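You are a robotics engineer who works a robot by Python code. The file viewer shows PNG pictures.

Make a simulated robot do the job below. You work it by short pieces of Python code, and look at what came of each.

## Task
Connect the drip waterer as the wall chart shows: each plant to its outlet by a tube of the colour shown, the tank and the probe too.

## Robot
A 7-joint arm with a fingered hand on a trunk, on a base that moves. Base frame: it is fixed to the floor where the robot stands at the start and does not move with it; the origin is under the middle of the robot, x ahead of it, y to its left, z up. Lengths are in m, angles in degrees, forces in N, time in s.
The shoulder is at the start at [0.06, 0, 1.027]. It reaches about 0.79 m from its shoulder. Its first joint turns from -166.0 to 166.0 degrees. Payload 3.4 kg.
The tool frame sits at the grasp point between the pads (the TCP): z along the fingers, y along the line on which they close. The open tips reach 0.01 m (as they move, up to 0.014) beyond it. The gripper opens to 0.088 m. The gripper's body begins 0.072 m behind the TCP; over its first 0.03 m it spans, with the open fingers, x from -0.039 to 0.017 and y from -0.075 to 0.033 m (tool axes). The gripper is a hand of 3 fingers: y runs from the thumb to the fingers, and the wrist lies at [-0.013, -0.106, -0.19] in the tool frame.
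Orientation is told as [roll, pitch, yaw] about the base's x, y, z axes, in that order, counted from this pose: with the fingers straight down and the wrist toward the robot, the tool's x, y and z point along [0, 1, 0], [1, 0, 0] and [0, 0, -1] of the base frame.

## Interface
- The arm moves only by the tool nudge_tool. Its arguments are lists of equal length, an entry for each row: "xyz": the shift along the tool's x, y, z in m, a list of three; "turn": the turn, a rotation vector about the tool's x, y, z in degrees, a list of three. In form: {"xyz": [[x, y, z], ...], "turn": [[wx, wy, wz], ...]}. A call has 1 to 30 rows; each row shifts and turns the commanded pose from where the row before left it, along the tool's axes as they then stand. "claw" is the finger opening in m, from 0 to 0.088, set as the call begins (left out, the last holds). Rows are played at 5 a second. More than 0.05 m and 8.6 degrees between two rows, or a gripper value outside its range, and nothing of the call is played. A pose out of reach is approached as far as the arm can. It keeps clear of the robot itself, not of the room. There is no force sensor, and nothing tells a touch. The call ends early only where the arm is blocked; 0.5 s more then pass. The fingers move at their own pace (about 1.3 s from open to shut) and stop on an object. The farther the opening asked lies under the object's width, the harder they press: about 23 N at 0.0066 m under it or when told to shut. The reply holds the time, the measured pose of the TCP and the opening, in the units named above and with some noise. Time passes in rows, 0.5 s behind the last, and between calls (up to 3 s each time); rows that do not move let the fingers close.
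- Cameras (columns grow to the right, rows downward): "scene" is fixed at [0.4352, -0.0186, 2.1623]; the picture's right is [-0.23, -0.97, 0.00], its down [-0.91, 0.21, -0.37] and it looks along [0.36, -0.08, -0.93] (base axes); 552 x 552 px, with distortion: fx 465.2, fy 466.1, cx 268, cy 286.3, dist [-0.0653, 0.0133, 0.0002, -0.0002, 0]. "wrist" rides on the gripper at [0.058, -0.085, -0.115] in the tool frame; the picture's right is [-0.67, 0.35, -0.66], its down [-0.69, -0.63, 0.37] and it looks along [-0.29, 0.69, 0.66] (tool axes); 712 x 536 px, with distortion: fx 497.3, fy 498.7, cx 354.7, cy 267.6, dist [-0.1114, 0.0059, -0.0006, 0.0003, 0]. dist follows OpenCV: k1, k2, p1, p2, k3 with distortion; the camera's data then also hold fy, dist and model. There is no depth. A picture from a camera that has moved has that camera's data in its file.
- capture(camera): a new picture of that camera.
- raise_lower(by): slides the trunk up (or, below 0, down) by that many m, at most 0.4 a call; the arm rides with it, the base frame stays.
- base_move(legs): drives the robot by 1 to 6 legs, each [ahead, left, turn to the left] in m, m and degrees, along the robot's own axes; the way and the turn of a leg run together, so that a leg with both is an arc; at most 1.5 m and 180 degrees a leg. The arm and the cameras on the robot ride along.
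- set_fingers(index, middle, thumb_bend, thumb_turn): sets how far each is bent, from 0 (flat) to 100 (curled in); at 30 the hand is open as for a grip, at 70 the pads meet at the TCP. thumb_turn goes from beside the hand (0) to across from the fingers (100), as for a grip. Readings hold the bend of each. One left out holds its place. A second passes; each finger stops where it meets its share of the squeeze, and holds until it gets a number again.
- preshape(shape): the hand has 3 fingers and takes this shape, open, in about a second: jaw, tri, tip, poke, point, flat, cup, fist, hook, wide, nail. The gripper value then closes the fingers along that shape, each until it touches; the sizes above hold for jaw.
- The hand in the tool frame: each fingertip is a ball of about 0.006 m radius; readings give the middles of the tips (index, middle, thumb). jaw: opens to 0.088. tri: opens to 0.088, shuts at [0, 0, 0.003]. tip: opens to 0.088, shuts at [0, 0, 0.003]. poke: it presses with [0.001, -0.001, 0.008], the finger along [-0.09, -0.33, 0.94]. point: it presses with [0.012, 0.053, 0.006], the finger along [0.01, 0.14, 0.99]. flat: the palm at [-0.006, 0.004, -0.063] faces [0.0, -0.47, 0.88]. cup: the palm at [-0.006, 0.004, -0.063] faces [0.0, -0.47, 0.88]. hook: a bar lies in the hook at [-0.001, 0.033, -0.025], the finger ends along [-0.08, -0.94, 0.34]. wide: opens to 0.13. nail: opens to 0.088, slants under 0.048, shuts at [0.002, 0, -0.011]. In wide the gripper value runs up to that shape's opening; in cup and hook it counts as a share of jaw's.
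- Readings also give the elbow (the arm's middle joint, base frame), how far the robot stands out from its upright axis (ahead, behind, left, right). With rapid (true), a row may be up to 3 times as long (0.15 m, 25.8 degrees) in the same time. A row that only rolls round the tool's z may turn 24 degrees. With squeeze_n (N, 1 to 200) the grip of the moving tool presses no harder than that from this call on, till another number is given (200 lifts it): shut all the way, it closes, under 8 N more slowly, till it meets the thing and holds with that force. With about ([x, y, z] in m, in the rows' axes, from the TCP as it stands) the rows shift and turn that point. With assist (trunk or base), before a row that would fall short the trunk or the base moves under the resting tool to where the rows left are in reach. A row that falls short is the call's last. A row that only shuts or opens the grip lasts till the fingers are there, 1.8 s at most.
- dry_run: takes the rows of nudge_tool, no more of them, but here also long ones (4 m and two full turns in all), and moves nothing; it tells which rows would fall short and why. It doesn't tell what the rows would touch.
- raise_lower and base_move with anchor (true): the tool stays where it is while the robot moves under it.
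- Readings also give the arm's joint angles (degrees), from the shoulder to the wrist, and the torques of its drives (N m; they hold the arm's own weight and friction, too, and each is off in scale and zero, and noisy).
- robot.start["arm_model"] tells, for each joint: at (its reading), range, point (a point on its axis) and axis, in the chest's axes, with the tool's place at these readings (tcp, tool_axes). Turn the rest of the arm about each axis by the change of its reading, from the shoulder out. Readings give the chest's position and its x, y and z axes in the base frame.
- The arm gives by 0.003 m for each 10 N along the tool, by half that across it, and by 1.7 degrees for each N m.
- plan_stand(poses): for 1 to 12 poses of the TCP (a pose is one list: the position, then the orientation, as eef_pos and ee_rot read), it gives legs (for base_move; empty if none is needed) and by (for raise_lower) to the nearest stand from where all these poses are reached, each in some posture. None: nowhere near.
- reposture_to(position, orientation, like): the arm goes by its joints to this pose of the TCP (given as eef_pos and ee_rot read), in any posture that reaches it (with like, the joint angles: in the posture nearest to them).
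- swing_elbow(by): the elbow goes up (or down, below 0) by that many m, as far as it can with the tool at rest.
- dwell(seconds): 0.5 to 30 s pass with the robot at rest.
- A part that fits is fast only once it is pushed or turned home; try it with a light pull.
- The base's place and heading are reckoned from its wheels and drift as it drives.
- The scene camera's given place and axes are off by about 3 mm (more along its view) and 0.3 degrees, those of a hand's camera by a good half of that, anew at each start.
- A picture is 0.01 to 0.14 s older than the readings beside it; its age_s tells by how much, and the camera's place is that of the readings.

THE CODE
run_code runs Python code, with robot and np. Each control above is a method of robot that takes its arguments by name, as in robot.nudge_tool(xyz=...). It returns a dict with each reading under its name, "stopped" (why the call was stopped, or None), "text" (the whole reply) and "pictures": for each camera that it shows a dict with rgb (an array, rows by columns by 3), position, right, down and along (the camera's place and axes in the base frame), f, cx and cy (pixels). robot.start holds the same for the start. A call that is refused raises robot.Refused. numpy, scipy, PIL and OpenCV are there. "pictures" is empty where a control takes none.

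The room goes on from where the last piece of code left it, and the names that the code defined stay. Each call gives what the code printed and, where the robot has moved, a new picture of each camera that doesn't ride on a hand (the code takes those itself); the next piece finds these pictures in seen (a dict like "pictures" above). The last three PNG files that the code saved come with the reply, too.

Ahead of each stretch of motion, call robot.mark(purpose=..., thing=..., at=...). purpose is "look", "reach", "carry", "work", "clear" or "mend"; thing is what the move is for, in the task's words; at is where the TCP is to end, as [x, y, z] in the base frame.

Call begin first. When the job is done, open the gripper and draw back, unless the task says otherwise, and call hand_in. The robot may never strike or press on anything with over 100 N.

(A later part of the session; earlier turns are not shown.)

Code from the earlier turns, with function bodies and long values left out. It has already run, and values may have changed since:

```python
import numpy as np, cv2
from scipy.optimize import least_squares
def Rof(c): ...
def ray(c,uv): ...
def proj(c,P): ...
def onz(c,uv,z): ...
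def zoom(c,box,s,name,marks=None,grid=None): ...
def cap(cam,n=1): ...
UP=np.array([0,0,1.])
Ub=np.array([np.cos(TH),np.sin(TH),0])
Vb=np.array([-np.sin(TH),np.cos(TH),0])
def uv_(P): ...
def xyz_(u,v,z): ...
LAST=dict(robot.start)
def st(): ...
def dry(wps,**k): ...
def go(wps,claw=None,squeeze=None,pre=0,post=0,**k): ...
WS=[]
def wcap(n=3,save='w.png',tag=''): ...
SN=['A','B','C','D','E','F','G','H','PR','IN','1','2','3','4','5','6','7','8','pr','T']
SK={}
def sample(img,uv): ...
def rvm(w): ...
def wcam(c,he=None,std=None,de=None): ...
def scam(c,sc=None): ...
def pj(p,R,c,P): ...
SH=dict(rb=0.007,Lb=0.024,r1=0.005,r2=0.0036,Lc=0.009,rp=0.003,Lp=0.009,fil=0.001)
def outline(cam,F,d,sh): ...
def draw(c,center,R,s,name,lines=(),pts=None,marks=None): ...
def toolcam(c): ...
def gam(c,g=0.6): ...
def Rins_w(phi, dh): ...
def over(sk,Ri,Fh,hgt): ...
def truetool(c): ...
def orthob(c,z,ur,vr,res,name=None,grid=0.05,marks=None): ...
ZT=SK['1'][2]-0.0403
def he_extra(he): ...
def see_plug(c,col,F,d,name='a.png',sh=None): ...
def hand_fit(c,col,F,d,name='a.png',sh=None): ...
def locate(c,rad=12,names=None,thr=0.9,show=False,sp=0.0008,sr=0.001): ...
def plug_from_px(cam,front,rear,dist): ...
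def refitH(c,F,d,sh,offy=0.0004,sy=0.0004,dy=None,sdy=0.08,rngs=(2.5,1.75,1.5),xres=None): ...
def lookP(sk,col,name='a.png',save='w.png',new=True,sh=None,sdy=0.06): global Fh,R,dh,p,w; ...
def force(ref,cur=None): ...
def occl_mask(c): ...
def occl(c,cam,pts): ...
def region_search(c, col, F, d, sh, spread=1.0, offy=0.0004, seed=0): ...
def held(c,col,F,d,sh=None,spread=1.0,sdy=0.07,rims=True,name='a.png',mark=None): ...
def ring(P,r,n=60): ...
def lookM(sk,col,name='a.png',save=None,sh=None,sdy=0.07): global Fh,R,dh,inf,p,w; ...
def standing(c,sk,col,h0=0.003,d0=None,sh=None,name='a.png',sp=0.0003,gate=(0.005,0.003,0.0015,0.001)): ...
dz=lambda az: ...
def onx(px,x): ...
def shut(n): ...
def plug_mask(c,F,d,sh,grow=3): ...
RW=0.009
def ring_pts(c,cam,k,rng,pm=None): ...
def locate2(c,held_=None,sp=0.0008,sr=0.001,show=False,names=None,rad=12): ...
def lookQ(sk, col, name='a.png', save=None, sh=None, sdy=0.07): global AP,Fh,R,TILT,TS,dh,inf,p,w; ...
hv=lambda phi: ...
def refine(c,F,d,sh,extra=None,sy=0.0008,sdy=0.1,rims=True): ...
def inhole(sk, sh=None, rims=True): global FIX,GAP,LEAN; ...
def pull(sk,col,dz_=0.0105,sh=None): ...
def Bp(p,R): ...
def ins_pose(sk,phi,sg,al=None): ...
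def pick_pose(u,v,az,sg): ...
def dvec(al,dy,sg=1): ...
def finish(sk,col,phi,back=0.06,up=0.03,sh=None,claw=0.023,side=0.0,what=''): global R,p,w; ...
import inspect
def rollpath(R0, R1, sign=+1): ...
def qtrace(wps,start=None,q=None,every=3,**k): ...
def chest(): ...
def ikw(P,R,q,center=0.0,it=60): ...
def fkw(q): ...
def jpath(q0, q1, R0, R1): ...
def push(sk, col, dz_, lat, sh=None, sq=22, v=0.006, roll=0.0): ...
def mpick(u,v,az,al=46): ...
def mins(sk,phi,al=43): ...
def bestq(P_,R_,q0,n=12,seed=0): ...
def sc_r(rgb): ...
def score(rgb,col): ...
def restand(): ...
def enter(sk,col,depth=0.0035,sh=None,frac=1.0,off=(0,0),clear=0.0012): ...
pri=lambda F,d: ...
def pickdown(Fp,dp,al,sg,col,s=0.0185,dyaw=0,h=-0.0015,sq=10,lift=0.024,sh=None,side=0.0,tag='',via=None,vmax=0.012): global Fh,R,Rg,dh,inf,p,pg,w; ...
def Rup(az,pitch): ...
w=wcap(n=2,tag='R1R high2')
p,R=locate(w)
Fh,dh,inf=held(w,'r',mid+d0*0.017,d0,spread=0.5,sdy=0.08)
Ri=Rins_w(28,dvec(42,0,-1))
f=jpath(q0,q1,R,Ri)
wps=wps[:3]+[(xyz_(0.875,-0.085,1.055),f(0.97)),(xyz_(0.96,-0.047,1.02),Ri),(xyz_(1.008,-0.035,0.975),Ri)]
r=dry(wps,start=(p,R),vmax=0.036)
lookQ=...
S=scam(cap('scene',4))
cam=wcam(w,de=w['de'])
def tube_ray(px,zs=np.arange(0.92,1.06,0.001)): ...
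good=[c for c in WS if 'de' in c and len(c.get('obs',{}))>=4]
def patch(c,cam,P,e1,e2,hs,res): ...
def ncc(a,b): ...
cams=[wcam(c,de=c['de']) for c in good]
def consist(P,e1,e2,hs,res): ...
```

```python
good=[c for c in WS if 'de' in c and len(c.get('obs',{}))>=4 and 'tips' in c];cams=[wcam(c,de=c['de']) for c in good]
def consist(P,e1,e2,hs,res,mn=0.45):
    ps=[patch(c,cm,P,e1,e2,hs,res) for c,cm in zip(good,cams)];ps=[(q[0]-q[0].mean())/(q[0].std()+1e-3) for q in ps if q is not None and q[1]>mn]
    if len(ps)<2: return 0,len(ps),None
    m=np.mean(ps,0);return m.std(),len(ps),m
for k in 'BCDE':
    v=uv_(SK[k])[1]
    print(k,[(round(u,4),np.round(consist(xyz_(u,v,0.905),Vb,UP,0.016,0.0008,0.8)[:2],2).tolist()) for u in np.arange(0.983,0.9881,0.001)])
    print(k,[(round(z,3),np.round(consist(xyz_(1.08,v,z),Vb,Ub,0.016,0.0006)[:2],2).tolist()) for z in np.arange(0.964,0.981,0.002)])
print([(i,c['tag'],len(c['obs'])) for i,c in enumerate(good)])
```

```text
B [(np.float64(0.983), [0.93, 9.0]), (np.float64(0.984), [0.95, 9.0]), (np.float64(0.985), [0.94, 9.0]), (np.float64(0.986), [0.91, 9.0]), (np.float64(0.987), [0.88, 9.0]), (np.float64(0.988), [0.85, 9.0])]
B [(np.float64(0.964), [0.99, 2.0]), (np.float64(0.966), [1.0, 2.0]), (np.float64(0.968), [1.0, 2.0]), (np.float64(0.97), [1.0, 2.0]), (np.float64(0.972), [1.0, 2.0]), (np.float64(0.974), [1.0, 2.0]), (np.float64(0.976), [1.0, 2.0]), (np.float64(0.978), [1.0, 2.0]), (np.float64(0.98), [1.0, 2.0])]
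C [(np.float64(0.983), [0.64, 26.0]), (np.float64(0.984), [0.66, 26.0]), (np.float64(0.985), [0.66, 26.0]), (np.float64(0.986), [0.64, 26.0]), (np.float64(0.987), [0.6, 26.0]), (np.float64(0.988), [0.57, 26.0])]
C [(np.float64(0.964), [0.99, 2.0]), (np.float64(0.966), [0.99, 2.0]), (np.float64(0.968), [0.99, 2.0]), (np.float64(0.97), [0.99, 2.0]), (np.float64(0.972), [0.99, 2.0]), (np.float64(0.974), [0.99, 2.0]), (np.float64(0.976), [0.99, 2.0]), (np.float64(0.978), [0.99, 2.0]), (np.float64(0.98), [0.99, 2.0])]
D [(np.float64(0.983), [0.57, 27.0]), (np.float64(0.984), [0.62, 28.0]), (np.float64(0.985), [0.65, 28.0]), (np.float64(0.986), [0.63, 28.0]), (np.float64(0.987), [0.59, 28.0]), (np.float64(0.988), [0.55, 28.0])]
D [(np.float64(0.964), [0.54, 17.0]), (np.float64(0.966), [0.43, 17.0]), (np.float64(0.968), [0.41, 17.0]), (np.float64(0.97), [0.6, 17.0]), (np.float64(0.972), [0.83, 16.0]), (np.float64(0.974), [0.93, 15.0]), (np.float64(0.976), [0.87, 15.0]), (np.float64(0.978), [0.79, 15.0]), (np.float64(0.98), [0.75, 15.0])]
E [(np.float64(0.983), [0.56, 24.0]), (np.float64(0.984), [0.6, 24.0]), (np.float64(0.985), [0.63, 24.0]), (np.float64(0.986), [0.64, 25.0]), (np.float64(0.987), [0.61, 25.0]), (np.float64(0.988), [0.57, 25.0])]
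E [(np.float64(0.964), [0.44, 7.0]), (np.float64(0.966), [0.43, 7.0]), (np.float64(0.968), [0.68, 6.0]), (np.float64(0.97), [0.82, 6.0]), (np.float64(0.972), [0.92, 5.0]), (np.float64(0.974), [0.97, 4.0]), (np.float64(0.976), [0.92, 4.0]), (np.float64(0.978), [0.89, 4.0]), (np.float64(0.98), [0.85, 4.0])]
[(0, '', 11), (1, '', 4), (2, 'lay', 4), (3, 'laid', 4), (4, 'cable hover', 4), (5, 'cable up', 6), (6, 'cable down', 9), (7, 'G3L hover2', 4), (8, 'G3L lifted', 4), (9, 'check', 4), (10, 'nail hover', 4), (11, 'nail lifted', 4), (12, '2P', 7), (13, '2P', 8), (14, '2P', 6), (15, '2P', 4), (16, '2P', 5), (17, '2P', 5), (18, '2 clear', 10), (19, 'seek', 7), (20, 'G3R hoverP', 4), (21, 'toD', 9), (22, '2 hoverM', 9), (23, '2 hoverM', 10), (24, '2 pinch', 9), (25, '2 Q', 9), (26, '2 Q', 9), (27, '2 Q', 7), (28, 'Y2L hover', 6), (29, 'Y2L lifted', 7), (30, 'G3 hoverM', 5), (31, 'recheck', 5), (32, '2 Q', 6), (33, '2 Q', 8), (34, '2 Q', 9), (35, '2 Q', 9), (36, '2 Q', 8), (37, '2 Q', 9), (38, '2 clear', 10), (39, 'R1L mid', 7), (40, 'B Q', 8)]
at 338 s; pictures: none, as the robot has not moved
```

```python
LM={}
for k in 'ABCDEFGH':
    LM[k+'l']=(SK[k]-Ub*0.0225-UP*0.025,Vb,UP,0.014,0.0005)
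    for j,(du,dv) in enumerate([(0.066,0.012),(0.066,-0.008),(0.08,0.018),(0.08,-0.018)]): LM[k+'s%d'%j]=(SK[k]+Ub*du+Vb*dv+UP*0.0439,Vb,Ub,0.009,0.0004)
def build_refs():
    global REFS
    good=[c for c in WS if 'de' in c and 'tips' in c and (len(c.get('obs',{}))>=5 or c.get('trust'))];cams=[wcam(c,de=c['de']) for c in good];REFS={}
    for k,(P,e1,e2,hs,res) in LM.items():
        L=[]
        for c,cm in zip(good,cams):
            q=patch(c,cm,P,e1,e2,hs,res)
            if q is not None and q[1]>0.5 and q[0].std()>8: L.append((q[1],q[0],cm['position']))
        L.sort(key=lambda a:-a[0]);out=[]
        for a in L:
            if all(np.linalg.norm(a[2]-b[2])>0.03 for b in out): out.append(a)
        if out: REFS[k]=out[:5]
build_refs();print({k:[round(a[0],1) for a in v] for k,v in REFS.items()})
def lm_obs(c,cam,rng=0.003,thr=0.86):
    out={};g=c['rgb'].astype(np.float32).mean(2);H,W=g.shape
    for k,refs in REFS.items():
        P,e1,e2,hs,res=LM[k];q=patch(c,cam,P,e1,e2,hs,res)
        if q is None or q[1]<0.5 or np.linalg.norm(P-cam['position'])>0.4: continue
        n=int(round(rng/res));m=q[0].shape[0];a=(np.arange(m+2*n)-n)*res-hs;X=(P+a[None,:,None]*e1+a[:,None,None]*e2).reshape(-1,3)
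        big=sample(g,proj(cam,X)).reshape(len(a),len(a)).astype(np.float32);best=None
        for r_,T,_ in refs:
            sg=0.5/min(r_,q[1])*1e-3/res;cc=cv2.matchTemplate(cv2.GaussianBlur(big,(0,0),sg),cv2.GaussianBlur(T.astype(np.float32),(0,0),sg),cv2.TM_CCOEFF_NORMED)
            iy,ix=np.unravel_index(cc.argmax(),cc.shape)
            if 0<iy<2*n and 0<ix<2*n and cc[iy,ix]>thr and (best is None or cc[iy,ix]+0.02*min(r_,2)>best[0]):
                f_=lambda a,b,c_:0.5*(a-c_)/(a-2*b+c_)
                best=(cc[iy,ix]+0.02*min(r_,2),(ix-n+f_(*cc[iy,ix-1:ix+2]))*res,(iy-n+f_(*cc[iy-1:iy+2,ix]))*res,r_)
        if best: out[k]=(proj(cam,P+e1*best[1]+e2*best[2]),np.hypot(0.4,(0.0002+0.00015/best[3])*497/np.linalg.norm(P-cam['position'])))
    return out
def locate2(c,held_=None,sp=0.0008,sr=0.001,show=False,names=None,rad=12):
    locate(c,rad=rad);pm=plug_mask(c,*held_) if held_ else None;cam0=wcam(c);Rc=Rof(cam0);ks=list(c['obs']);de=c['de'].copy()
    lm=lm_obs(c,wcam(c,de=de)) if len(ks)<6 else {};c['lm']=lm
    if lm: LP=np.array([LM[k][0] for k in lm]);LU=np.array([lm[k][0] for k in lm]);LS=np.array([lm[k][1] for k in lm])[:,None]*max(1,np.sqrt(len(lm)/4))
    for rng in (3.0,1.75):
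        cam=wcam(c,de=de);pts={k:ring_pts(c,cam,k,rng,pm) for k in (names or SN) if k!='T'};pts={k:v for k,v in pts.items() if len(v)>=6}
        loc={k:ray(cam0,v) for k,v in pts.items()}
        def rr(x,k):
            o=cam0['position']+x[:3];D=loc[k]@rvm(x[3:6]).T;t=(SK[k][2]-o[2])/D[:,2];X=o+t[:,None]*D-SK[k];rad_=np.linalg.norm(X,axis=1);n=X/rad_[:,None]
            g=np.linalg.norm(n-np.outer((n*D).sum(1)/D[:,2],UP),axis=1);return (rad_-RW)/g/t*497-x[6]
        def fn(x):
            out=[x[:6]/np.r_[[sp]*3,[sr]*3],[x[6]/0.25]];o_,R_=cam0['position']+x[:3],rvm(x[3:6])@Rc
            if ks: out.append(((pj(o_,R_,c,np.array([SK[k] for k in ks]))-np.array([c['obs'][k] for k in ks]))/0.4).ravel())
            if lm: out.append(((pj(o_,R_,c,LP)-LU)/LS).ravel())
            for k in pts:
                r=rr(x,k)/0.35;out.append(0.35*np.sign(r)*np.sqrt(2.25*np.log1p((r/1.5)**2)))
            return np.concatenate(out)
        o=least_squares(fn,np.r_[de,0],x_scale=[1e-3]*6+[0.2],loss='soft_l1',f_scale=3);de=o.x[:6]
    c['de']=de;c['rings']=pts;c['sd']=np.sqrt(np.diag(np.linalg.inv(o.jac.T@o.jac)))[:3]
    if show:
        cam=wcam(c,de=de);print('de',np.round(de*1e3,2),'sd',np.round(c['sd']*1e3,2),ks,{k:(len(v),round(float(np.median(np.abs(rr(o.x,k)))),2)) for k,v in pts.items()},{k:np.round(v[0]-proj(cam,LM[k][0]),1).tolist() for k,v in lm.items()})
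    return truetool(c)
for tag in ('B again','B after enter'):
    c=[c for c in WS if c.get('tag')==tag][-1];print(tag,c['de']*1e3);locate2(c,show=True)
print(w['de']*1e3);p,R=locate2(w,(Fh,dh,SH),show=True)
```

```text
{'Bl': [np.float64(1.5), np.float64(1.0), np.float64(0.7)], 'Bs0': [np.float64(0.9)], 'Bs1': [np.float64(0.8)], 'Bs2': [np.float64(0.8)], 'Bs3': [np.float64(0.8)], 'Cl': [np.float64(2.7), np.float64(2.4), np.float64(2.2), np.float64(2.1), np.float64(2.0)], 'Cs0': [np.float64(0.7)], 'Cs1': [np.float64(0.7)], 'Cs2': [np.float64(0.7)], 'Cs3': [np.float64(0.7)], 'Dl': [np.float64(1.7), np.float64(1.7), np.float64(1.6), np.float64(1.6), np.float64(1.6)], 'Ds0': [np.float64(1.7), np.float64(0.8), np.float64(0.7), np.float64(0.6), np.float64(0.6)], 'Ds1': [np.float64(1.6), np.float64(0.8), np.float64(0.6), np.float64(0.6), np.float64(0.6)], 'Ds2': [np.float64(1.6), np.float64(0.8), np.float64(0.6), np.float64(0.6), np.float64(0.6)], 'Ds3': [np.float64(1.5), np.float64(0.7), np.float64(0.5), np.float64(0.5), np.float64(0.5)], 'El': [np.float64(1.5), np.float64(1.5), np.float64(1.3), np.float64(1.3), np.float64(1.1)], 'Es0': [np.float64(1.3), np.float64(0.6)], 'Es1': [np.float64(1.2), np.float64(0.5)], 'Es2': [np.float64(1.2), np.float64(0.6)], 'Es3': [np.float64(1.1)], 'Fl': [np.float64(1.5), np.float64(1.3), np.float64(1.2), np.float64(0.8), np.float64(0.8)], 'Fs0': [np.float64(0.9)], 'Fs1': [np.float64(0.8)], 'Fs2': [np.float64(0.9)], 'Fs3': [np.float64(0.8)], 'Gl': [np.float64(1.1), np.float64(0.6), np.float64(0.5)], 'Gs0': [np.float64(0.6)], 'Gs1': [np.float64(0.6)], 'Gs2': [np.float64(0.6)], 'Gs3': [np.float64(0.6)], 'Hl': [np.float64(0.9), np.float64(0.5)]}
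B again [ 1.247   0.487   0.0971  0.0517 -0.2552  0.6783]
de [ 1.15  0.51  0.13  0.05 -0.31  0.73] sd [0.4 0.3 0.3] ['E'] {} {'Bs0': [-0.1, -0.0], 'Bs1': [0.3, -0.1], 'Bs2': [0.1, -0.1], 'Cs2': [-0.1, 0.0], 'Ds0': [-0.4, 0.1], 'Ds1': [-0.3, 0.1]}
B after enter [ 1.2546  0.1355  0.9512 -0.4122 -0.4431  0.5917]
de [ 1.38 -0.4   0.8  -0.32 -0.52  0.56] sd [0.41 0.3  0.31] ['E'] {} {'Bs0': [-0.5, -0.1], 'Bs1': [0.2, -0.2], 'Bs2': [-0.1, -0.0], 'Cs0': [-0.7, 0.1], 'Cs1': [0.8, 0.3], 'Cs2': [-0.3, 0.1], 'Ds0': [-0.5, 0.2], 'Ds1': [-0.4, 0.3]}
[-0.1031  0.1718 -0.4119  0.247   0.1155 -0.0137]
de [-0.09  0.24 -0.18  0.48 -0.01 -0.2 ] sd [0.41 0.37 0.36] ['E'] {} {'Bs2': [0.3, 0.2], 'Cs0': [-0.4, 0.1], 'Cs1': [0.7, 0.2], 'Cs2': [-0.2, 0.2], 'Ds0': [0.3, 0.4], 'Ds1': [-0.6, -0.0], 'Ds2': [0.0, 0.1], 'Es0': [-0.5, 0.0]}
at 338 s; pictures: none, as the robot has not moved
```

```python
Ri=Rins_w(22,dvec(43,0,-1));Cc=Fh+dh*0.0062
tp=lambda du,dv,dz_,RR:SK['B']+Ub*du+Vb*dv+UP*(dz_+0.0028)-RR@Cc
wps=[(tp(-0.006,-0.009,0.012,Ri),Ri),(tp(-0.002,-0.006,0.004,Ri),Ri),(tp(0,0,0.0025,Ri),Ri)]
go(wps,start=(p,R),vmax=0.01,wmax=4);st()
lookQ('B','r',save='w.png');REF=dict(LAST);print('ball',uv_(p+R@(Fh+dh*0.0062)-SK['B'])*1e3,w['sd']*1e3)
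```

```text
t 339.9 uvz [ 1.0195 -0.0357  0.9436] rpy [46.9, 0.1, -58.6] gap 0.0062 q [-14.6, 74.2, -53.4, 51.8, 60.9, 16.9, 52.3] elb [0.5624 0.1207 1.1312]
   tips [[0.0042, 0.0085, -0.01], [-0.0069, -0.0018, -0.0485], [0.0012, -0.0113, -0.0122]] bend [74.0, 100.0, 50.0, 100.0] tq [-1.19, -14.09, -3.48, -5.0, 0.15, -0.55, -0.06]
held al 20.3 dy -0.087 (region -0.078) s -12.9 out -0.3 n 45 med 0.14 dl -0.02 {} thumb x 1.2
['E'] {} tip-sock [-2.3 -0.6  3.8] tilt [-23.1  -3.5] axis at pinch [ 6.3  0.7 23.9] t 339.9
ball [-1.1589 -0.4094  6.4008] [0.3851 0.309  0.3206]
at 340 s; pictures: scene, w.png, a.png
```

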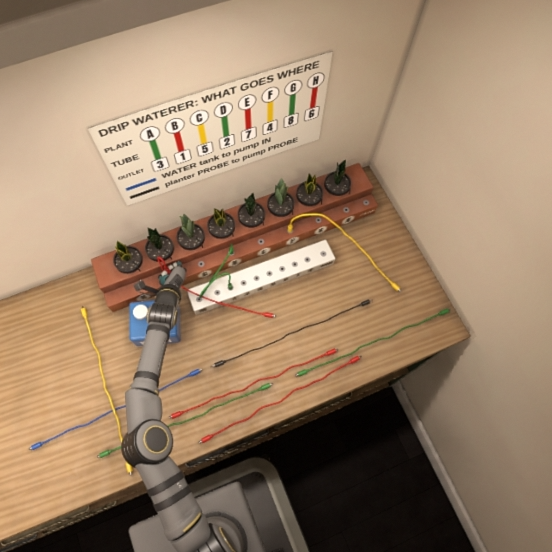

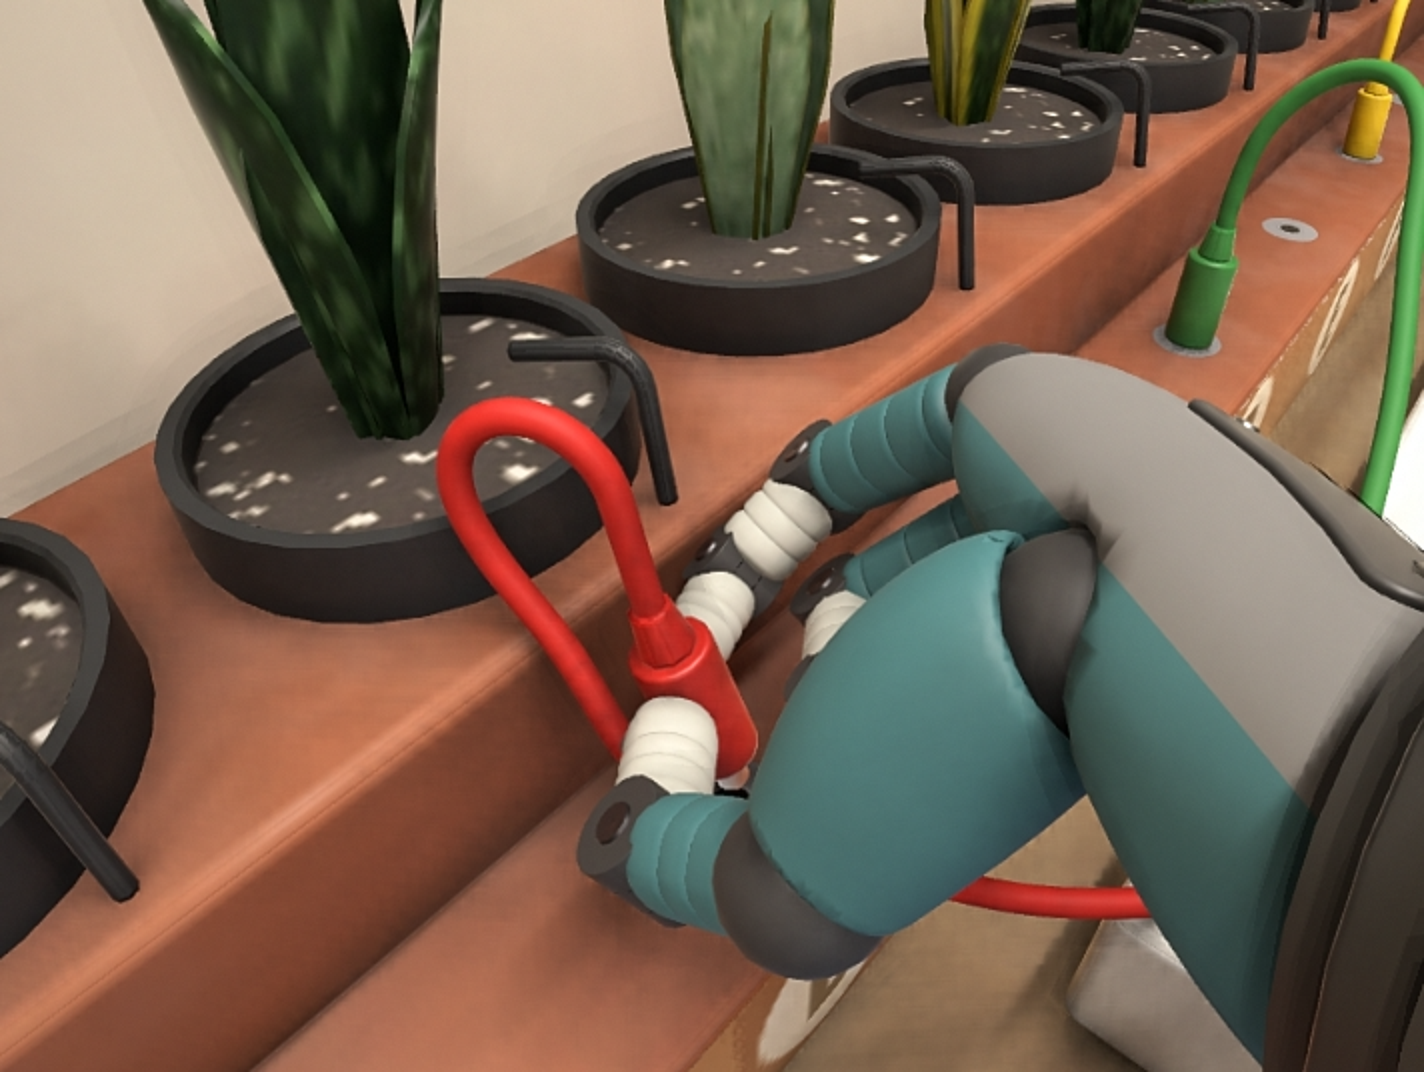

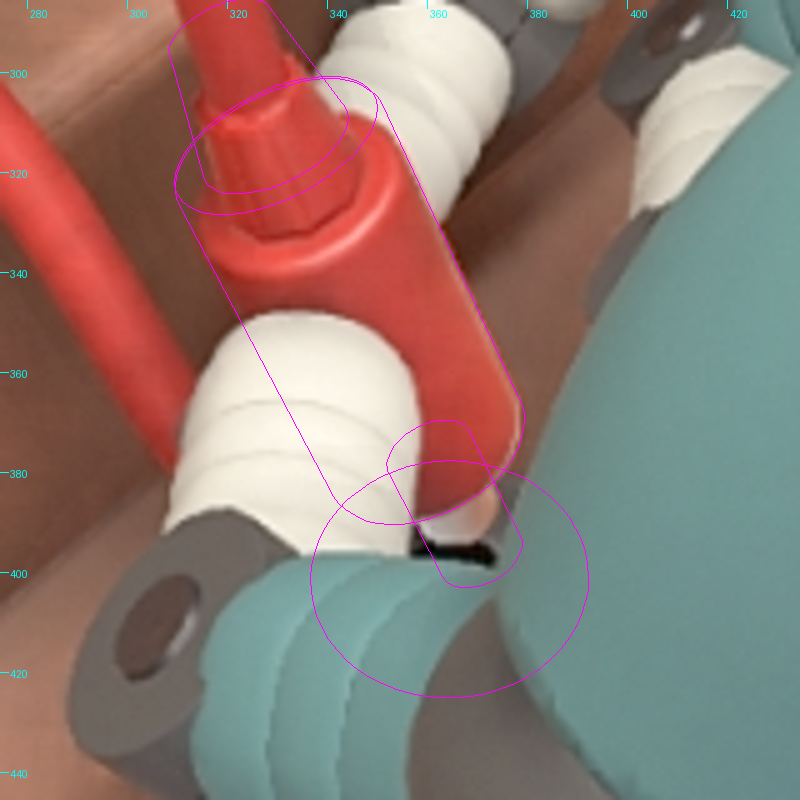

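```python
def refitQ(sk,col,al,dy,s,out=0.0,sh=None):
    global Fh,dh,inf,p,R,TS,TILT
    sh=sh or SH;mid=(w['tips'][0]+w['tips'][2])/2;d0=dvec(al,dy,-1)
    Fh,dh,inf=held(w,col,mid+d0*s+out*np.array([d0[2],0,-d0[0]]),d0,sh=sh,spread=0.25,sdy=0.1,name=None)
    p,R=locate2(w,(Fh,dh,sh));cam=wcam(w,de=w['de']);tc=toolcam(w)
    draw(gam(w,0.7),proj(tc,Fh-dh*0.004),80,5,'a.png',list(outline(tc,Fh,dh,sh))+[proj(cam,ring(SK[sk],0.009)),proj(cam,ring(SK[sk],0.0033))],w['rings'].get(sk))
    TS=uv_(p+R@(Fh+dh*sh['Lp'])-SK[sk]);TILT=np.degrees(np.arcsin(uv_(R@dh)[:2]));print('tip',np.round(TS*1e3,1),'ball',np.round(uv_(p+R@(Fh+dh*(sh['Lp']-sh['rp']))-SK[sk])*1e3,1),'tilt',TILT.round(1))
refitQ('B','r',26,0.05,0.0155)
```

```text
held al 27.8 dy 0.079 (region 0.046) s -14.6 out -0.2 n 47 med 0.14 dl -0.07 {'rim': (13, -0.04), 'base': (13, 0.03), 'top': (13, -0.0)} thumb x 1.2
tip [ 1.3 -3.3  1.3] ball [ 1.9 -2.8  4. ] tilt [-12.5  -9.7]
at 340 s; pictures: a.png
```

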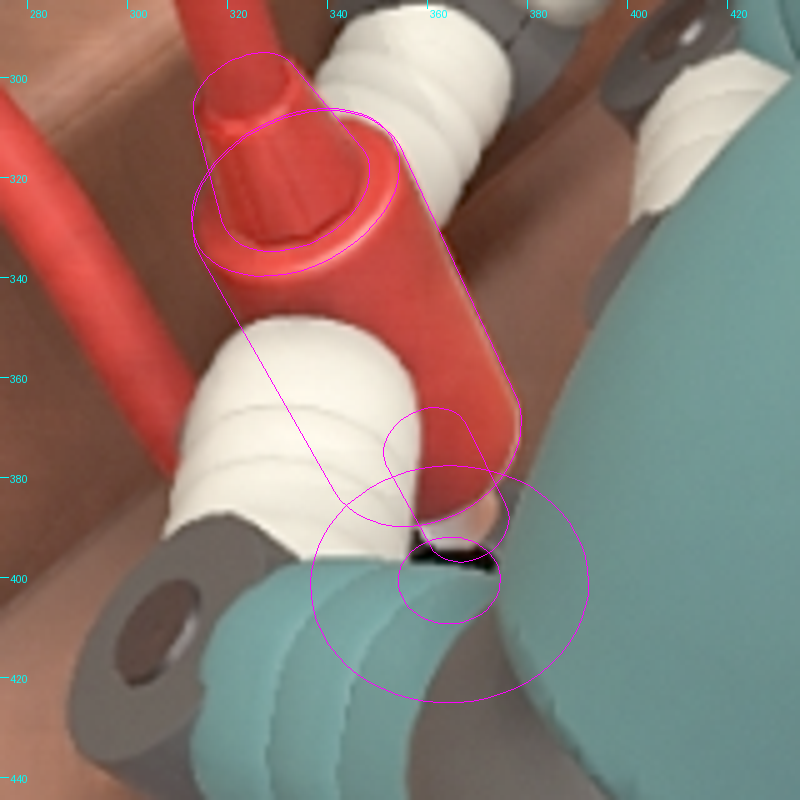

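```python
def seat_tip(sk,col,sh=None,z1=0.0003,z2=-0.0008,over_=1.0,off=(0,0)):
    # tip into the hole as the plug leans, then the pinch over the hole: the plug pivots upright
    sh=sh or SH;Cc=Fh+dh*(sh['Lp']-sh['rp']);G=Fh+dh*inf['s'];lev=np.linalg.norm(Cc-G);H=SK[sk]+Ub*off[0]+Vb*off[1]
    y=R[:,1]-UP*R[2,1];y/=np.linalg.norm(y);ly=-(R@dh)@y;Rn=rvm(np.cross(y,UP)*ly*0.5)@R
    p1=H+UP*(sh['rp']+0.001)-R@Cc;p2=H+UP*z1-R@Cc;p3=H+UP*(lev+z2)-Rn@G;p3=p2+(p3-p2)*[over_,over_,1]
    go([(p1,R),(p2,R),(p3,Rn)],start=(p,R),vmax=0.0035);print('force',force(REF))
    globals()['dh']=Rn.T@-UP;globals()['Fh']=G-dh*inf['s'];lookQ(sk,col,sh=sh);inhole(sk,sh)
seat_tip('B','r');st()
```

```text
force [-8.6 -2.2 -3.8]
held al 32.7 dy 0.068 (region 0.022) s -13.5 out -0.9 n 43 med 0.14 dl -0.14 {'rim': (13, -0.09), 'base': (13, -0.0), 'top': (13, 0.0)} thumb x 1.2
['E'] {} tip-sock [-0.8  0.1 -1.2] tilt [-8.6 -5.6] axis at pinch [ 2.6  2.3 20.9] t 341.7
   in hole: gap 6.6 lean [8.7 5.4] fix [-3.5 -2.2] {'n': 53, 'med': 0.15, 'dl': np.float64(-0.07)}
t 341.7 uvz [ 1.0174 -0.0329  0.9418] rpy [47.2, 1.8, -58.4] gap 0.0059 q [-14.0, 72.3, -50.4, 53.6, 61.8, 16.6, 49.4] elb [0.5582 0.1183 1.1432]
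   tips [[0.0029, 0.0078, -0.0101], [-0.0068, -0.0017, -0.0496], [0.0012, -0.0113, -0.0122]] bend [74.0, 100.0, 50.0, 100.0] tq [1.7, -10.77, -2.5, -0.27, -0.24, 0.75, -0.24]
at 342 s; pictures: scene, a.png
```

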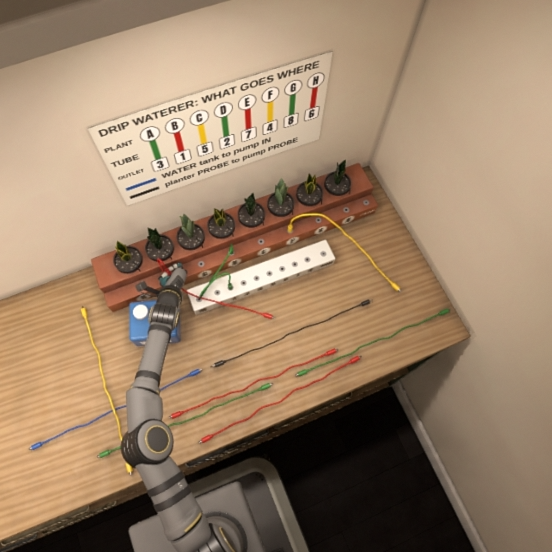

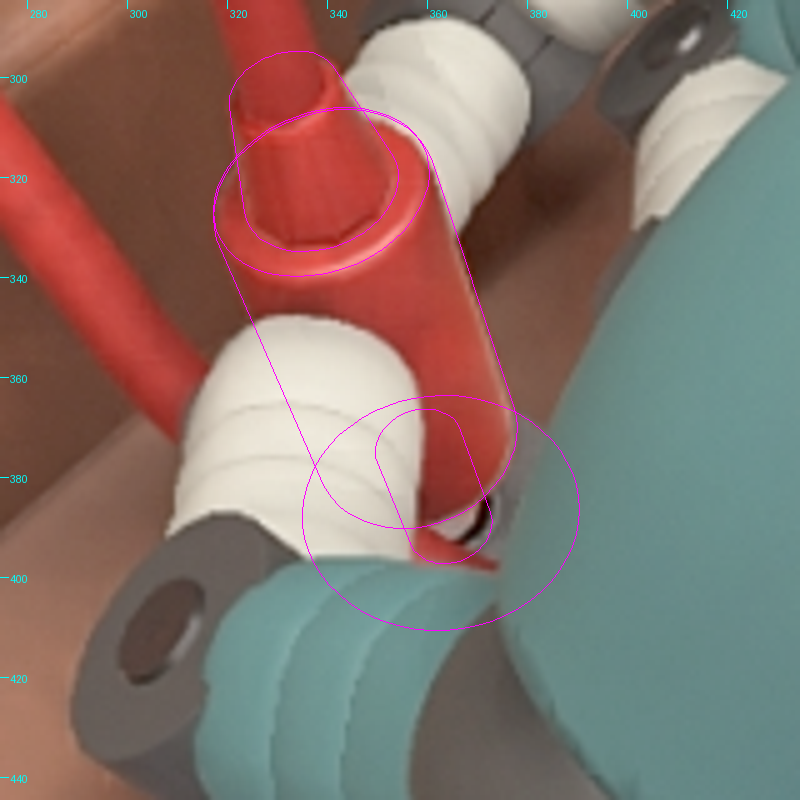

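```python
w=wcap(n=3,tag='B tube');p,R=locate2(w,(Fh,dh,SH));cam=wcam(w,de=w['de'])
draw(gam(w,0.7),np.array([352,385.]),55,9,'a.png',[proj(cam,ring(SK['B'],0.009)),proj(cam,ring(SK['B']+UP*0.0055,0.00645)),proj(cam,ring(SK['B'],0.0033))])
for px in [(358,391),(366,395),(374,398),(300,352),(308,362)]:
    print(px,[np.round(uv_(onz(cam,np.array(px,float),SK['B'][2]+z)-SK['B'])[:2]*1e3,1).tolist() for z in (0.004,0.008,0.014)])
print(uv_(cam['position']-SK['B']))
```

```text
(358, 391) [[-2.0, 4.1], [-3.9, 5.9], [-6.7, 8.6]]
(366, 395) [[-4.9, 3.6], [-6.7, 5.4], [-9.4, 8.1]]
(374, 398) [[-7.5, 2.8], [-9.2, 4.7], [-11.8, 7.4]]
(300, 352) [[23.3, 5.4], [20.6, 7.2], [16.6, 9.8]]
(308, 362) [[18.2, 6.5], [15.7, 8.3], [11.9, 10.8]]
[-0.0653  0.0642  0.1373]
at 342 s; pictures: w.png, a.png
```

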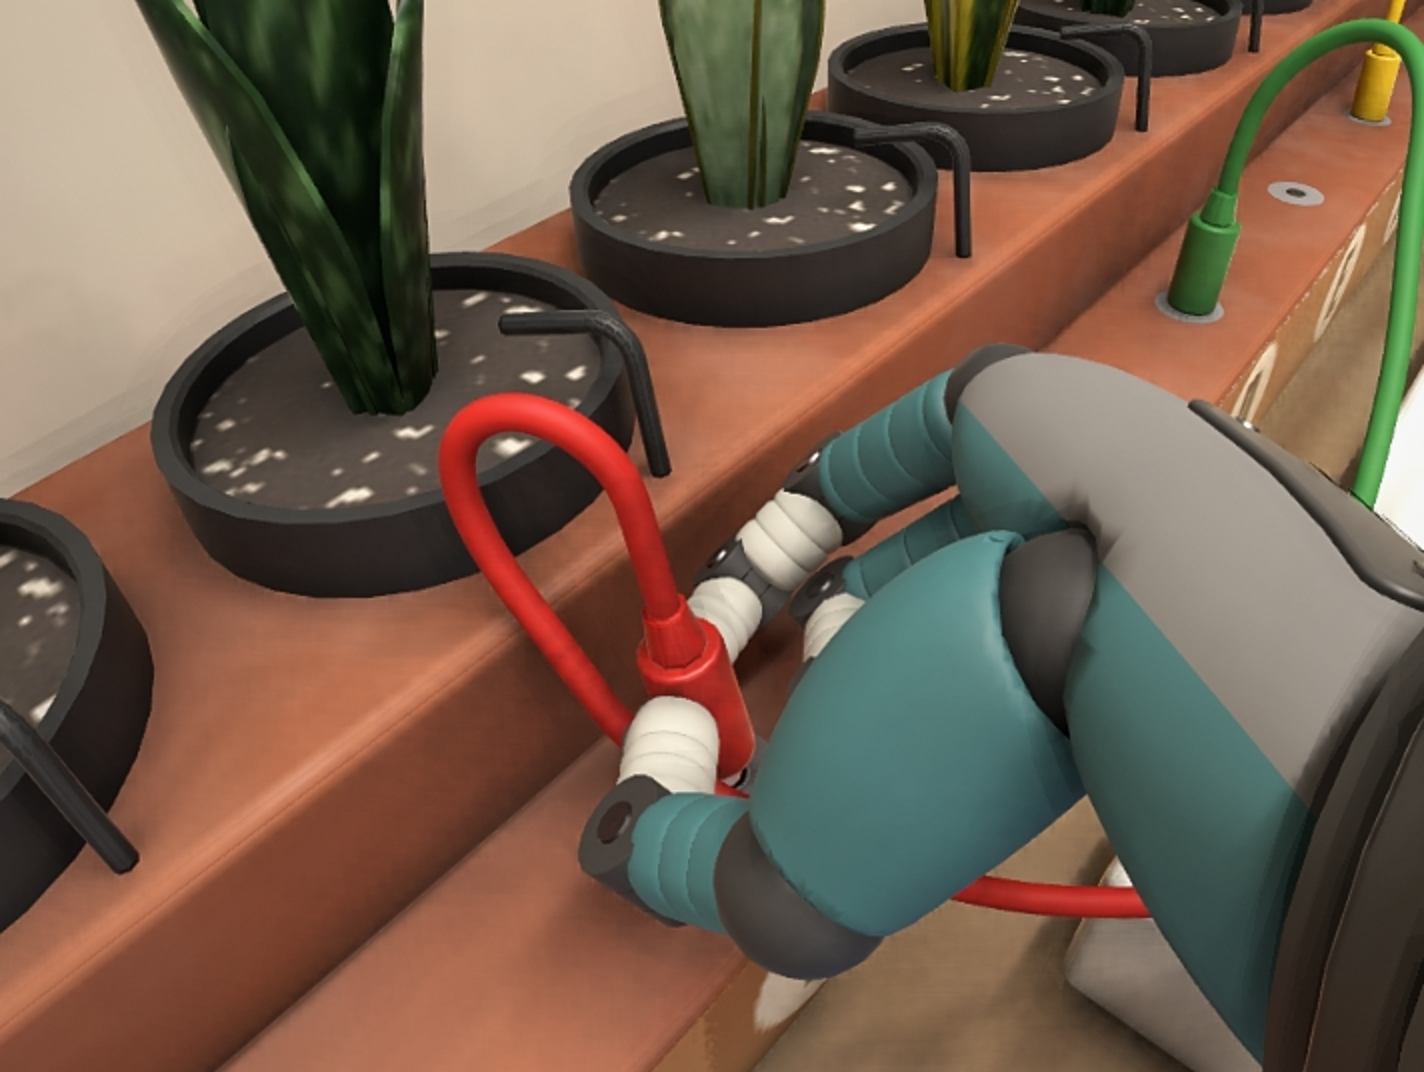

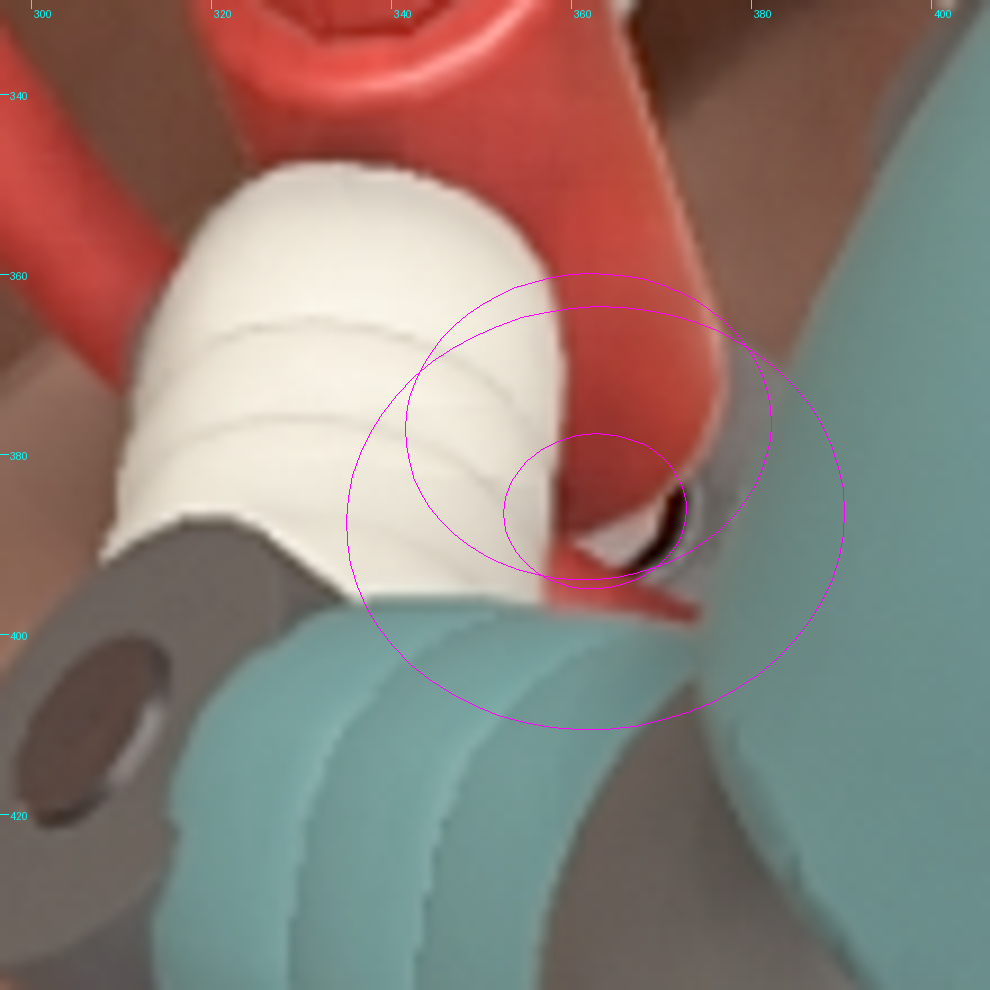

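```python
G=Fh+dh*inf['s'];lev=0.0062-inf['s']
Rn=Rins_w(3,dvec(43,0,-1))
gp=lambda du,dv,dz_,RR:SK['B']+Ub*du+Vb*dv+UP*(dz_+0.0028+lev)-RR@G
pa=p+FIX*1.15
wps=[(pa,R),(pa+UP*0.008,R),(gp(0,0.004,0.015,Rn),Rn),(gp(0.001,0.007,0.003,Rn),Rn),(gp(0.001,-0.007,0.002,Rn),Rn),(gp(0,0,0.0025,Rn),Rn)]
r=dry(wps,start=(p,R),vmax=0.007,wmax=5);qtrace(wps,start=(p,R),vmax=0.007,wmax=5,every=4)
if 'every row' in r['text']:
    robot.mark(purpose='mend',thing='red tube kept from under its plug at B',at=list(map(float,wps[-1][0])))
    go(wps,start=(p,R),vmax=0.007,wmax=5,squeeze=16,claw=0.0);st()
    lookQ('B','r',save='w.png',wide=True);REF=dict(LAST);print('ball',uv_(p+R@(Fh+dh*0.0062)-SK['B'])*1e3,w['sd']*1e3)
```

```text
13 rows: every row is in reach
fingertips at the last pose, as now bent (base frame): [[1.002, 0.123, 0.953], [0.964, 0.125, 0.974], [0.995, 0.141, 0.954]]
0 [ 1.015 -0.032  0.942] [-15  71 -49  56  62  16  48] 0.0 cam [0.943 0.026 1.065]
4 [ 1.013 -0.033  0.956] [-22  79 -69  53  56  25  76] 0.0 cam [0.953 0.039 1.078]
8 [ 1.015 -0.03   0.946] [-22  88 -82  44  51  35 100] 0.1 cam [0.966 0.053 1.067]
12 [ 1.014 -0.036  0.946] [-22  88 -82  45  51  34  99] 0.0 cam [0.965 0.047 1.067]
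t 345.2 uvz [ 1.012  -0.0403  0.9456] rpy [46.6, 0.1, -77.4] gap 0.0056 q [-21.0, 87.4, -80.2, 43.7, 49.6, 34.4, 99.0] elb [0.5603 0.1429 1.0882]
   tips [[0.0029, 0.0078, -0.0101], [-0.0068, -0.0017, -0.0496], [0.0012, -0.0113, -0.0122]] bend [74.0, 100.0, 50.0, 100.0] tq [1.3, -13.04, -4.42, -0.82, -0.19, -0.14, -0.03]
held al 29.6 dy 0.053 (region 0.064) s -15.4 out -4.9 n 13 med 0.40 dl 0.03 {'rim': (9, 0.13), 'base': (13, 0.15), 'top': (8, -0.01)} thumb x 1.2
held al 41.6 dy -0.002 (region 0.106) s -14.3 out -3.2 n 33 med 0.23 dl -0.10 {'rim': (13, -0.15), 'base': (13, 0.02), 'top': (13, -0.05)} thumb x 1.2
held al 42.2 dy -0.002 (region 0.019) s -13.9 out -3.2 n 42 med 0.11 dl -0.08 {'rim': (13, -0.04), 'base': (13, 0.14), 'top': (13, -0.16)} thumb x 1.2
held al 42.2 dy -0.002 (region 0.025) s -14.0 out -3.2 n 41 med 0.11 dl -0.10 {'rim': (13, -0.03), 'base': (13, 0.11), 'top': (13, -0.16)} thumb x 1.2
-> al 42.2
['E', '7', '8', 'pr'] {'C': 15} tip-sock [-4.2 -1.4  0.8] tilt [-1.2  0.2] axis at pinch [-3.7 -1.5 23.8] t 345.2
ball [-4.0946 -1.4013  3.6352] [0.3363 0.2564 0.3097]
at 345 s; pictures: scene, w.png, a.png
```

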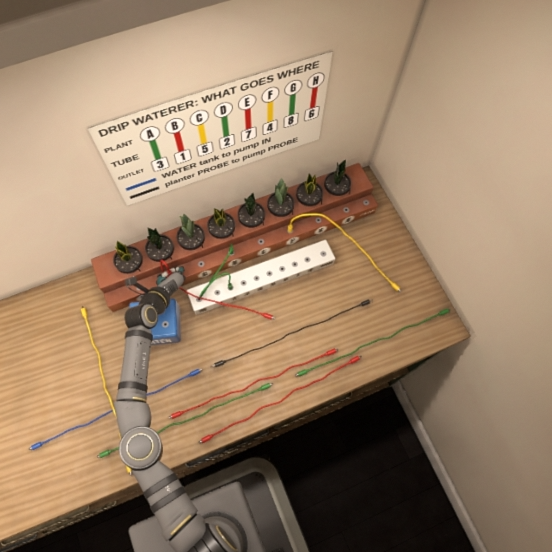

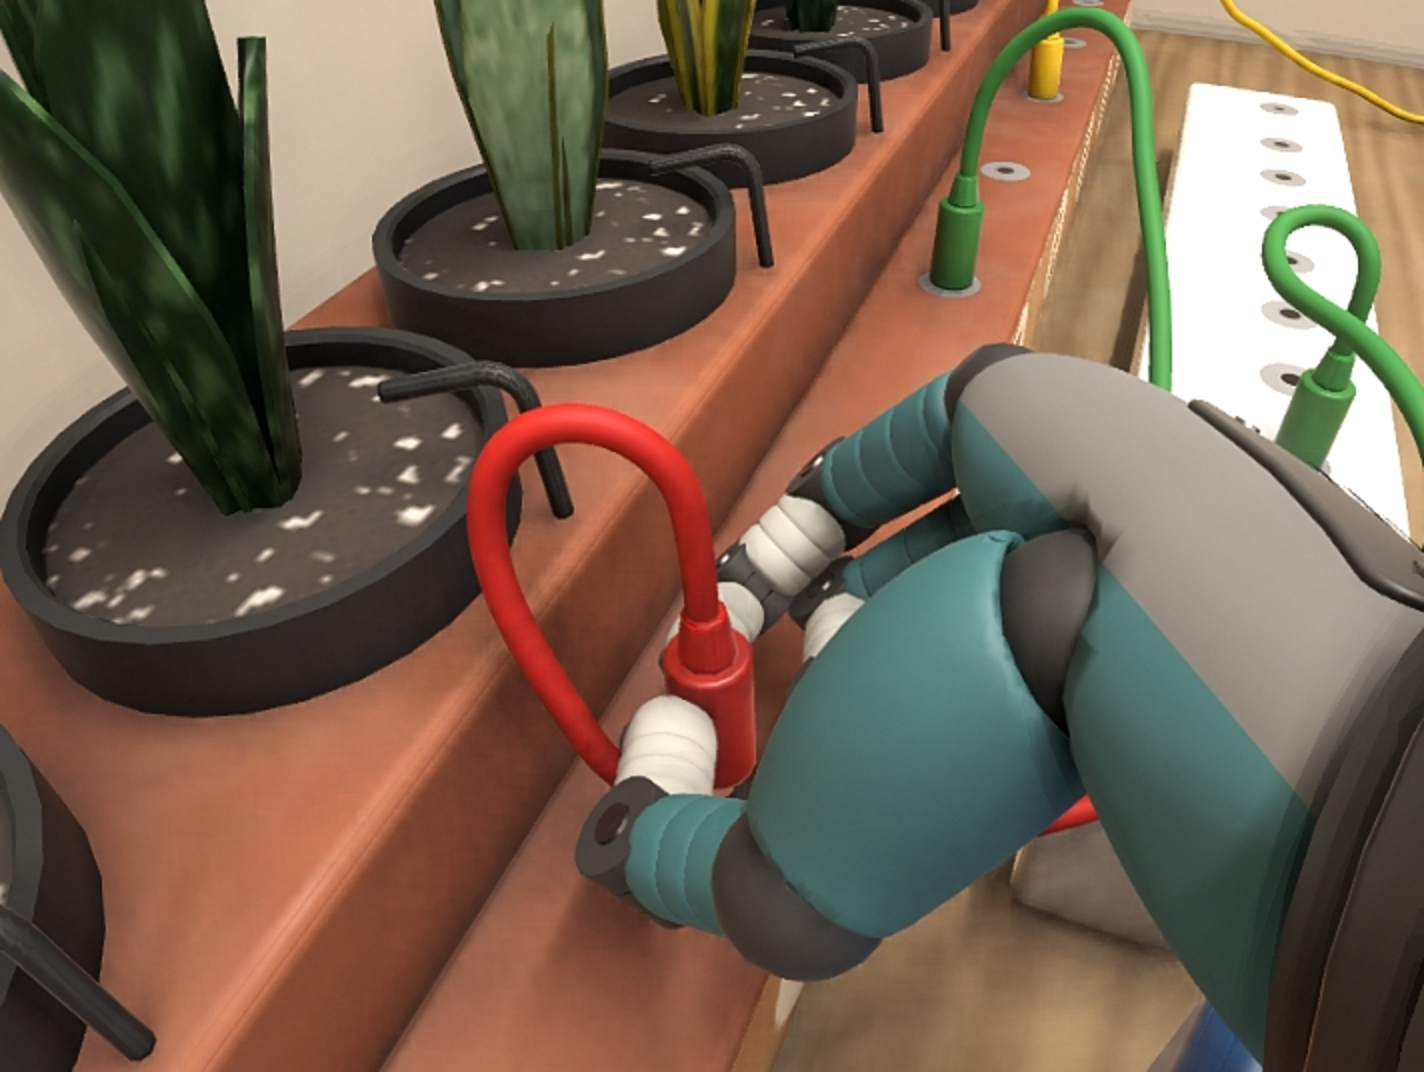

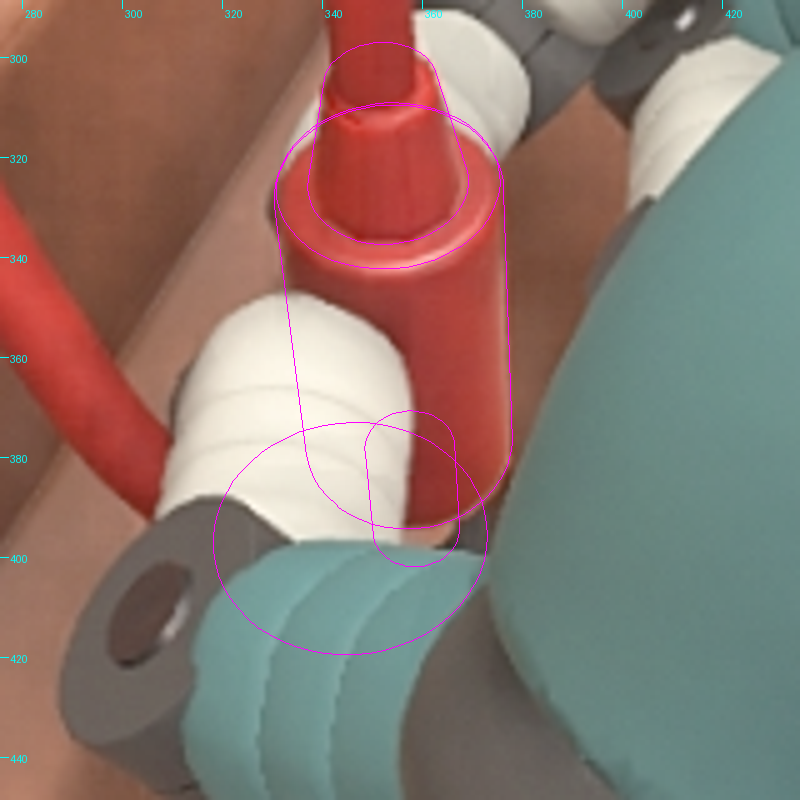

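```python
cam=wcam(w,de=w['de'])
for px in [(244,250),(255,305),(280,350),(295,374),(306,385),(524,410),(545,404)]:
    print(px,[np.round(uv_(onz(cam,np.array(px,float),SK['B'][2]+z)-SK['B'])[:2]*1e3,1).tolist() for z in (0.003,0.008,0.014,0.025,0.04)])
print(uv_(cam['position']-SK['B']))
S=scam(cap('scene',4));zoom(S,(140,240,220,320),12,'o.png',marks=[proj(S,SK['B'])])
```

```text
(244, 250) [[70.4, -49.1], [66.1, -44.3], [61.0, -38.4], [51.7, -27.7], [39.0, -13.0]]
(255, 305) [[47.9, -22.2], [44.5, -18.4], [40.4, -13.7], [32.9, -5.2], [22.7, 6.5]]
(280, 350) [[27.9, -6.6], [25.3, -3.3], [22.1, 0.7], [16.2, 7.9], [8.2, 17.9]]
(295, 374) [[18.2, 0.5], [15.8, 3.5], [13.1, 7.2], [8.0, 13.9], [1.1, 23.0]]
(306, 385) [[12.7, 3.0], [10.6, 6.0], [8.0, 9.5], [3.4, 16.0], [-2.9, 24.8]]
(524, 410) [[-55.0, -13.5], [-54.6, -9.9], [-54.1, -5.7], [-53.3, 2.2], [-52.1, 12.9]]
(545, 404) [[-60.9, -18.0], [-60.3, -14.3], [-59.5, -9.8], [-58.2, -1.6], [-56.3, 9.6]]
[-0.0443  0.0827  0.1381]
at 345 s; pictures: o.png
```

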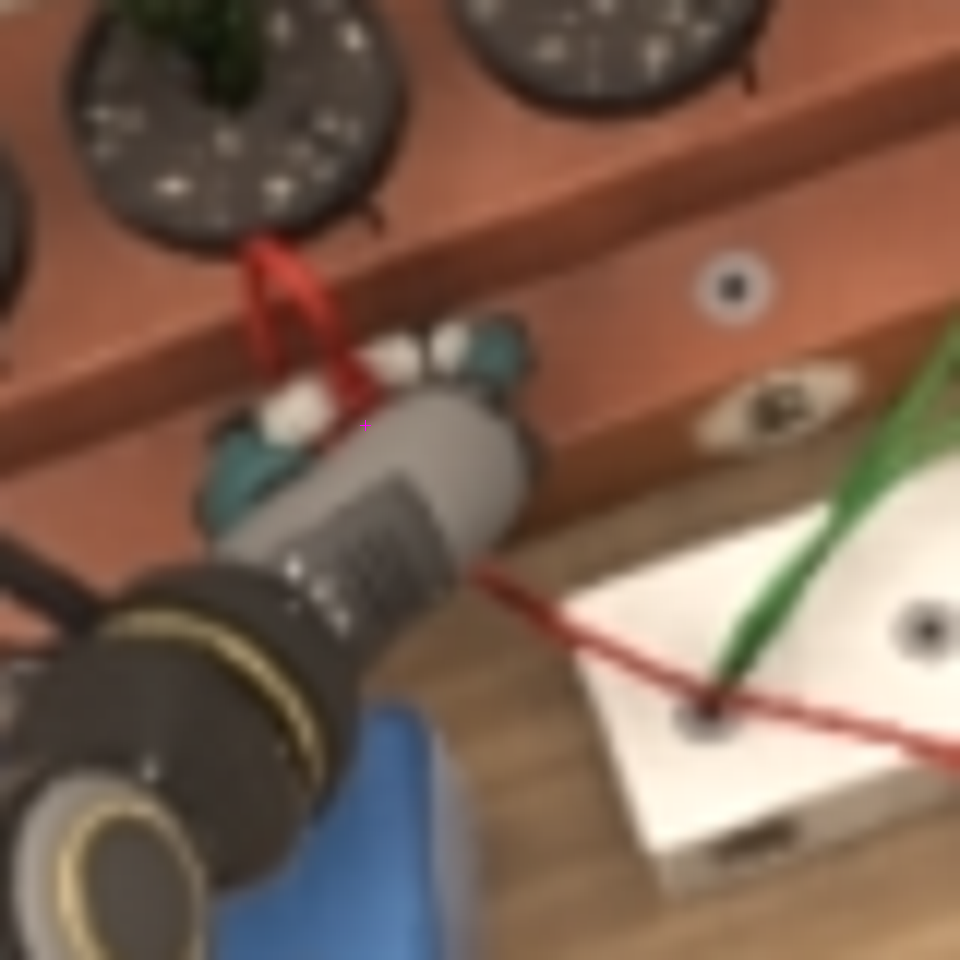

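```python
Cc=Fh+dh*0.0062
robot.mark(purpose='work',thing='red tube in plant B',at=list(map(float,over('B',R,Fh,0.0))))
go([(SK['B']+UP*0.0038+Ub*0.0006+Vb*0.0003-R@Cc,R),(SK['B']+UP*-0.0008-R@Cc,R)],start=(p,R),vmax=0.006,squeeze=6,claw=0.0);st();print(force(REF))
lookQ('B','r',save='w.png');inhole('B')
```

```text
t 346.6 uvz [ 1.0176 -0.0385  0.9396] rpy [46.6, 0.2, -77.4] gap 0.0021 q [-19.2, 88.7, -81.1, 40.0, 49.0, 35.5, 101.5] elb [0.5638 0.1374 1.0825]
   tips [[0.0028, 0.0046, -0.0114], [-0.0065, -0.0034, -0.046], [0.0021, -0.0085, -0.0121]] bend [76.0, 98.0, 50.0, 100.0] tq [1.55, -13.29, -4.43, -0.66, -0.26, -0.29, -0.04]
[ 0.9 -0.6  0.2]
held al 33.7 dy 0.023 (region 0.026) s -10.9 out -7.2 n 14 med 0.34 dl 0.06 {'rim': (11, -0.47), 'base': (6, 0.34), 'top': (7, 0.09)} thumb x 2.1
['E', '4', '7', '8', 'pr'] {'C': 20} tip-sock [-6.7 -0.2  0.9] tilt [-9.5 -1.6] axis at pinch [-3.5  0.4 20.5] t 346.6
   in hole: gap 8.4 lean [0.2 0.9] fix [-0.1 -0.3] {'n': 23, 'med': 0.34, 'dl': np.float64(-0.04)}
at 347 s; pictures: scene, w.png, a.png
```

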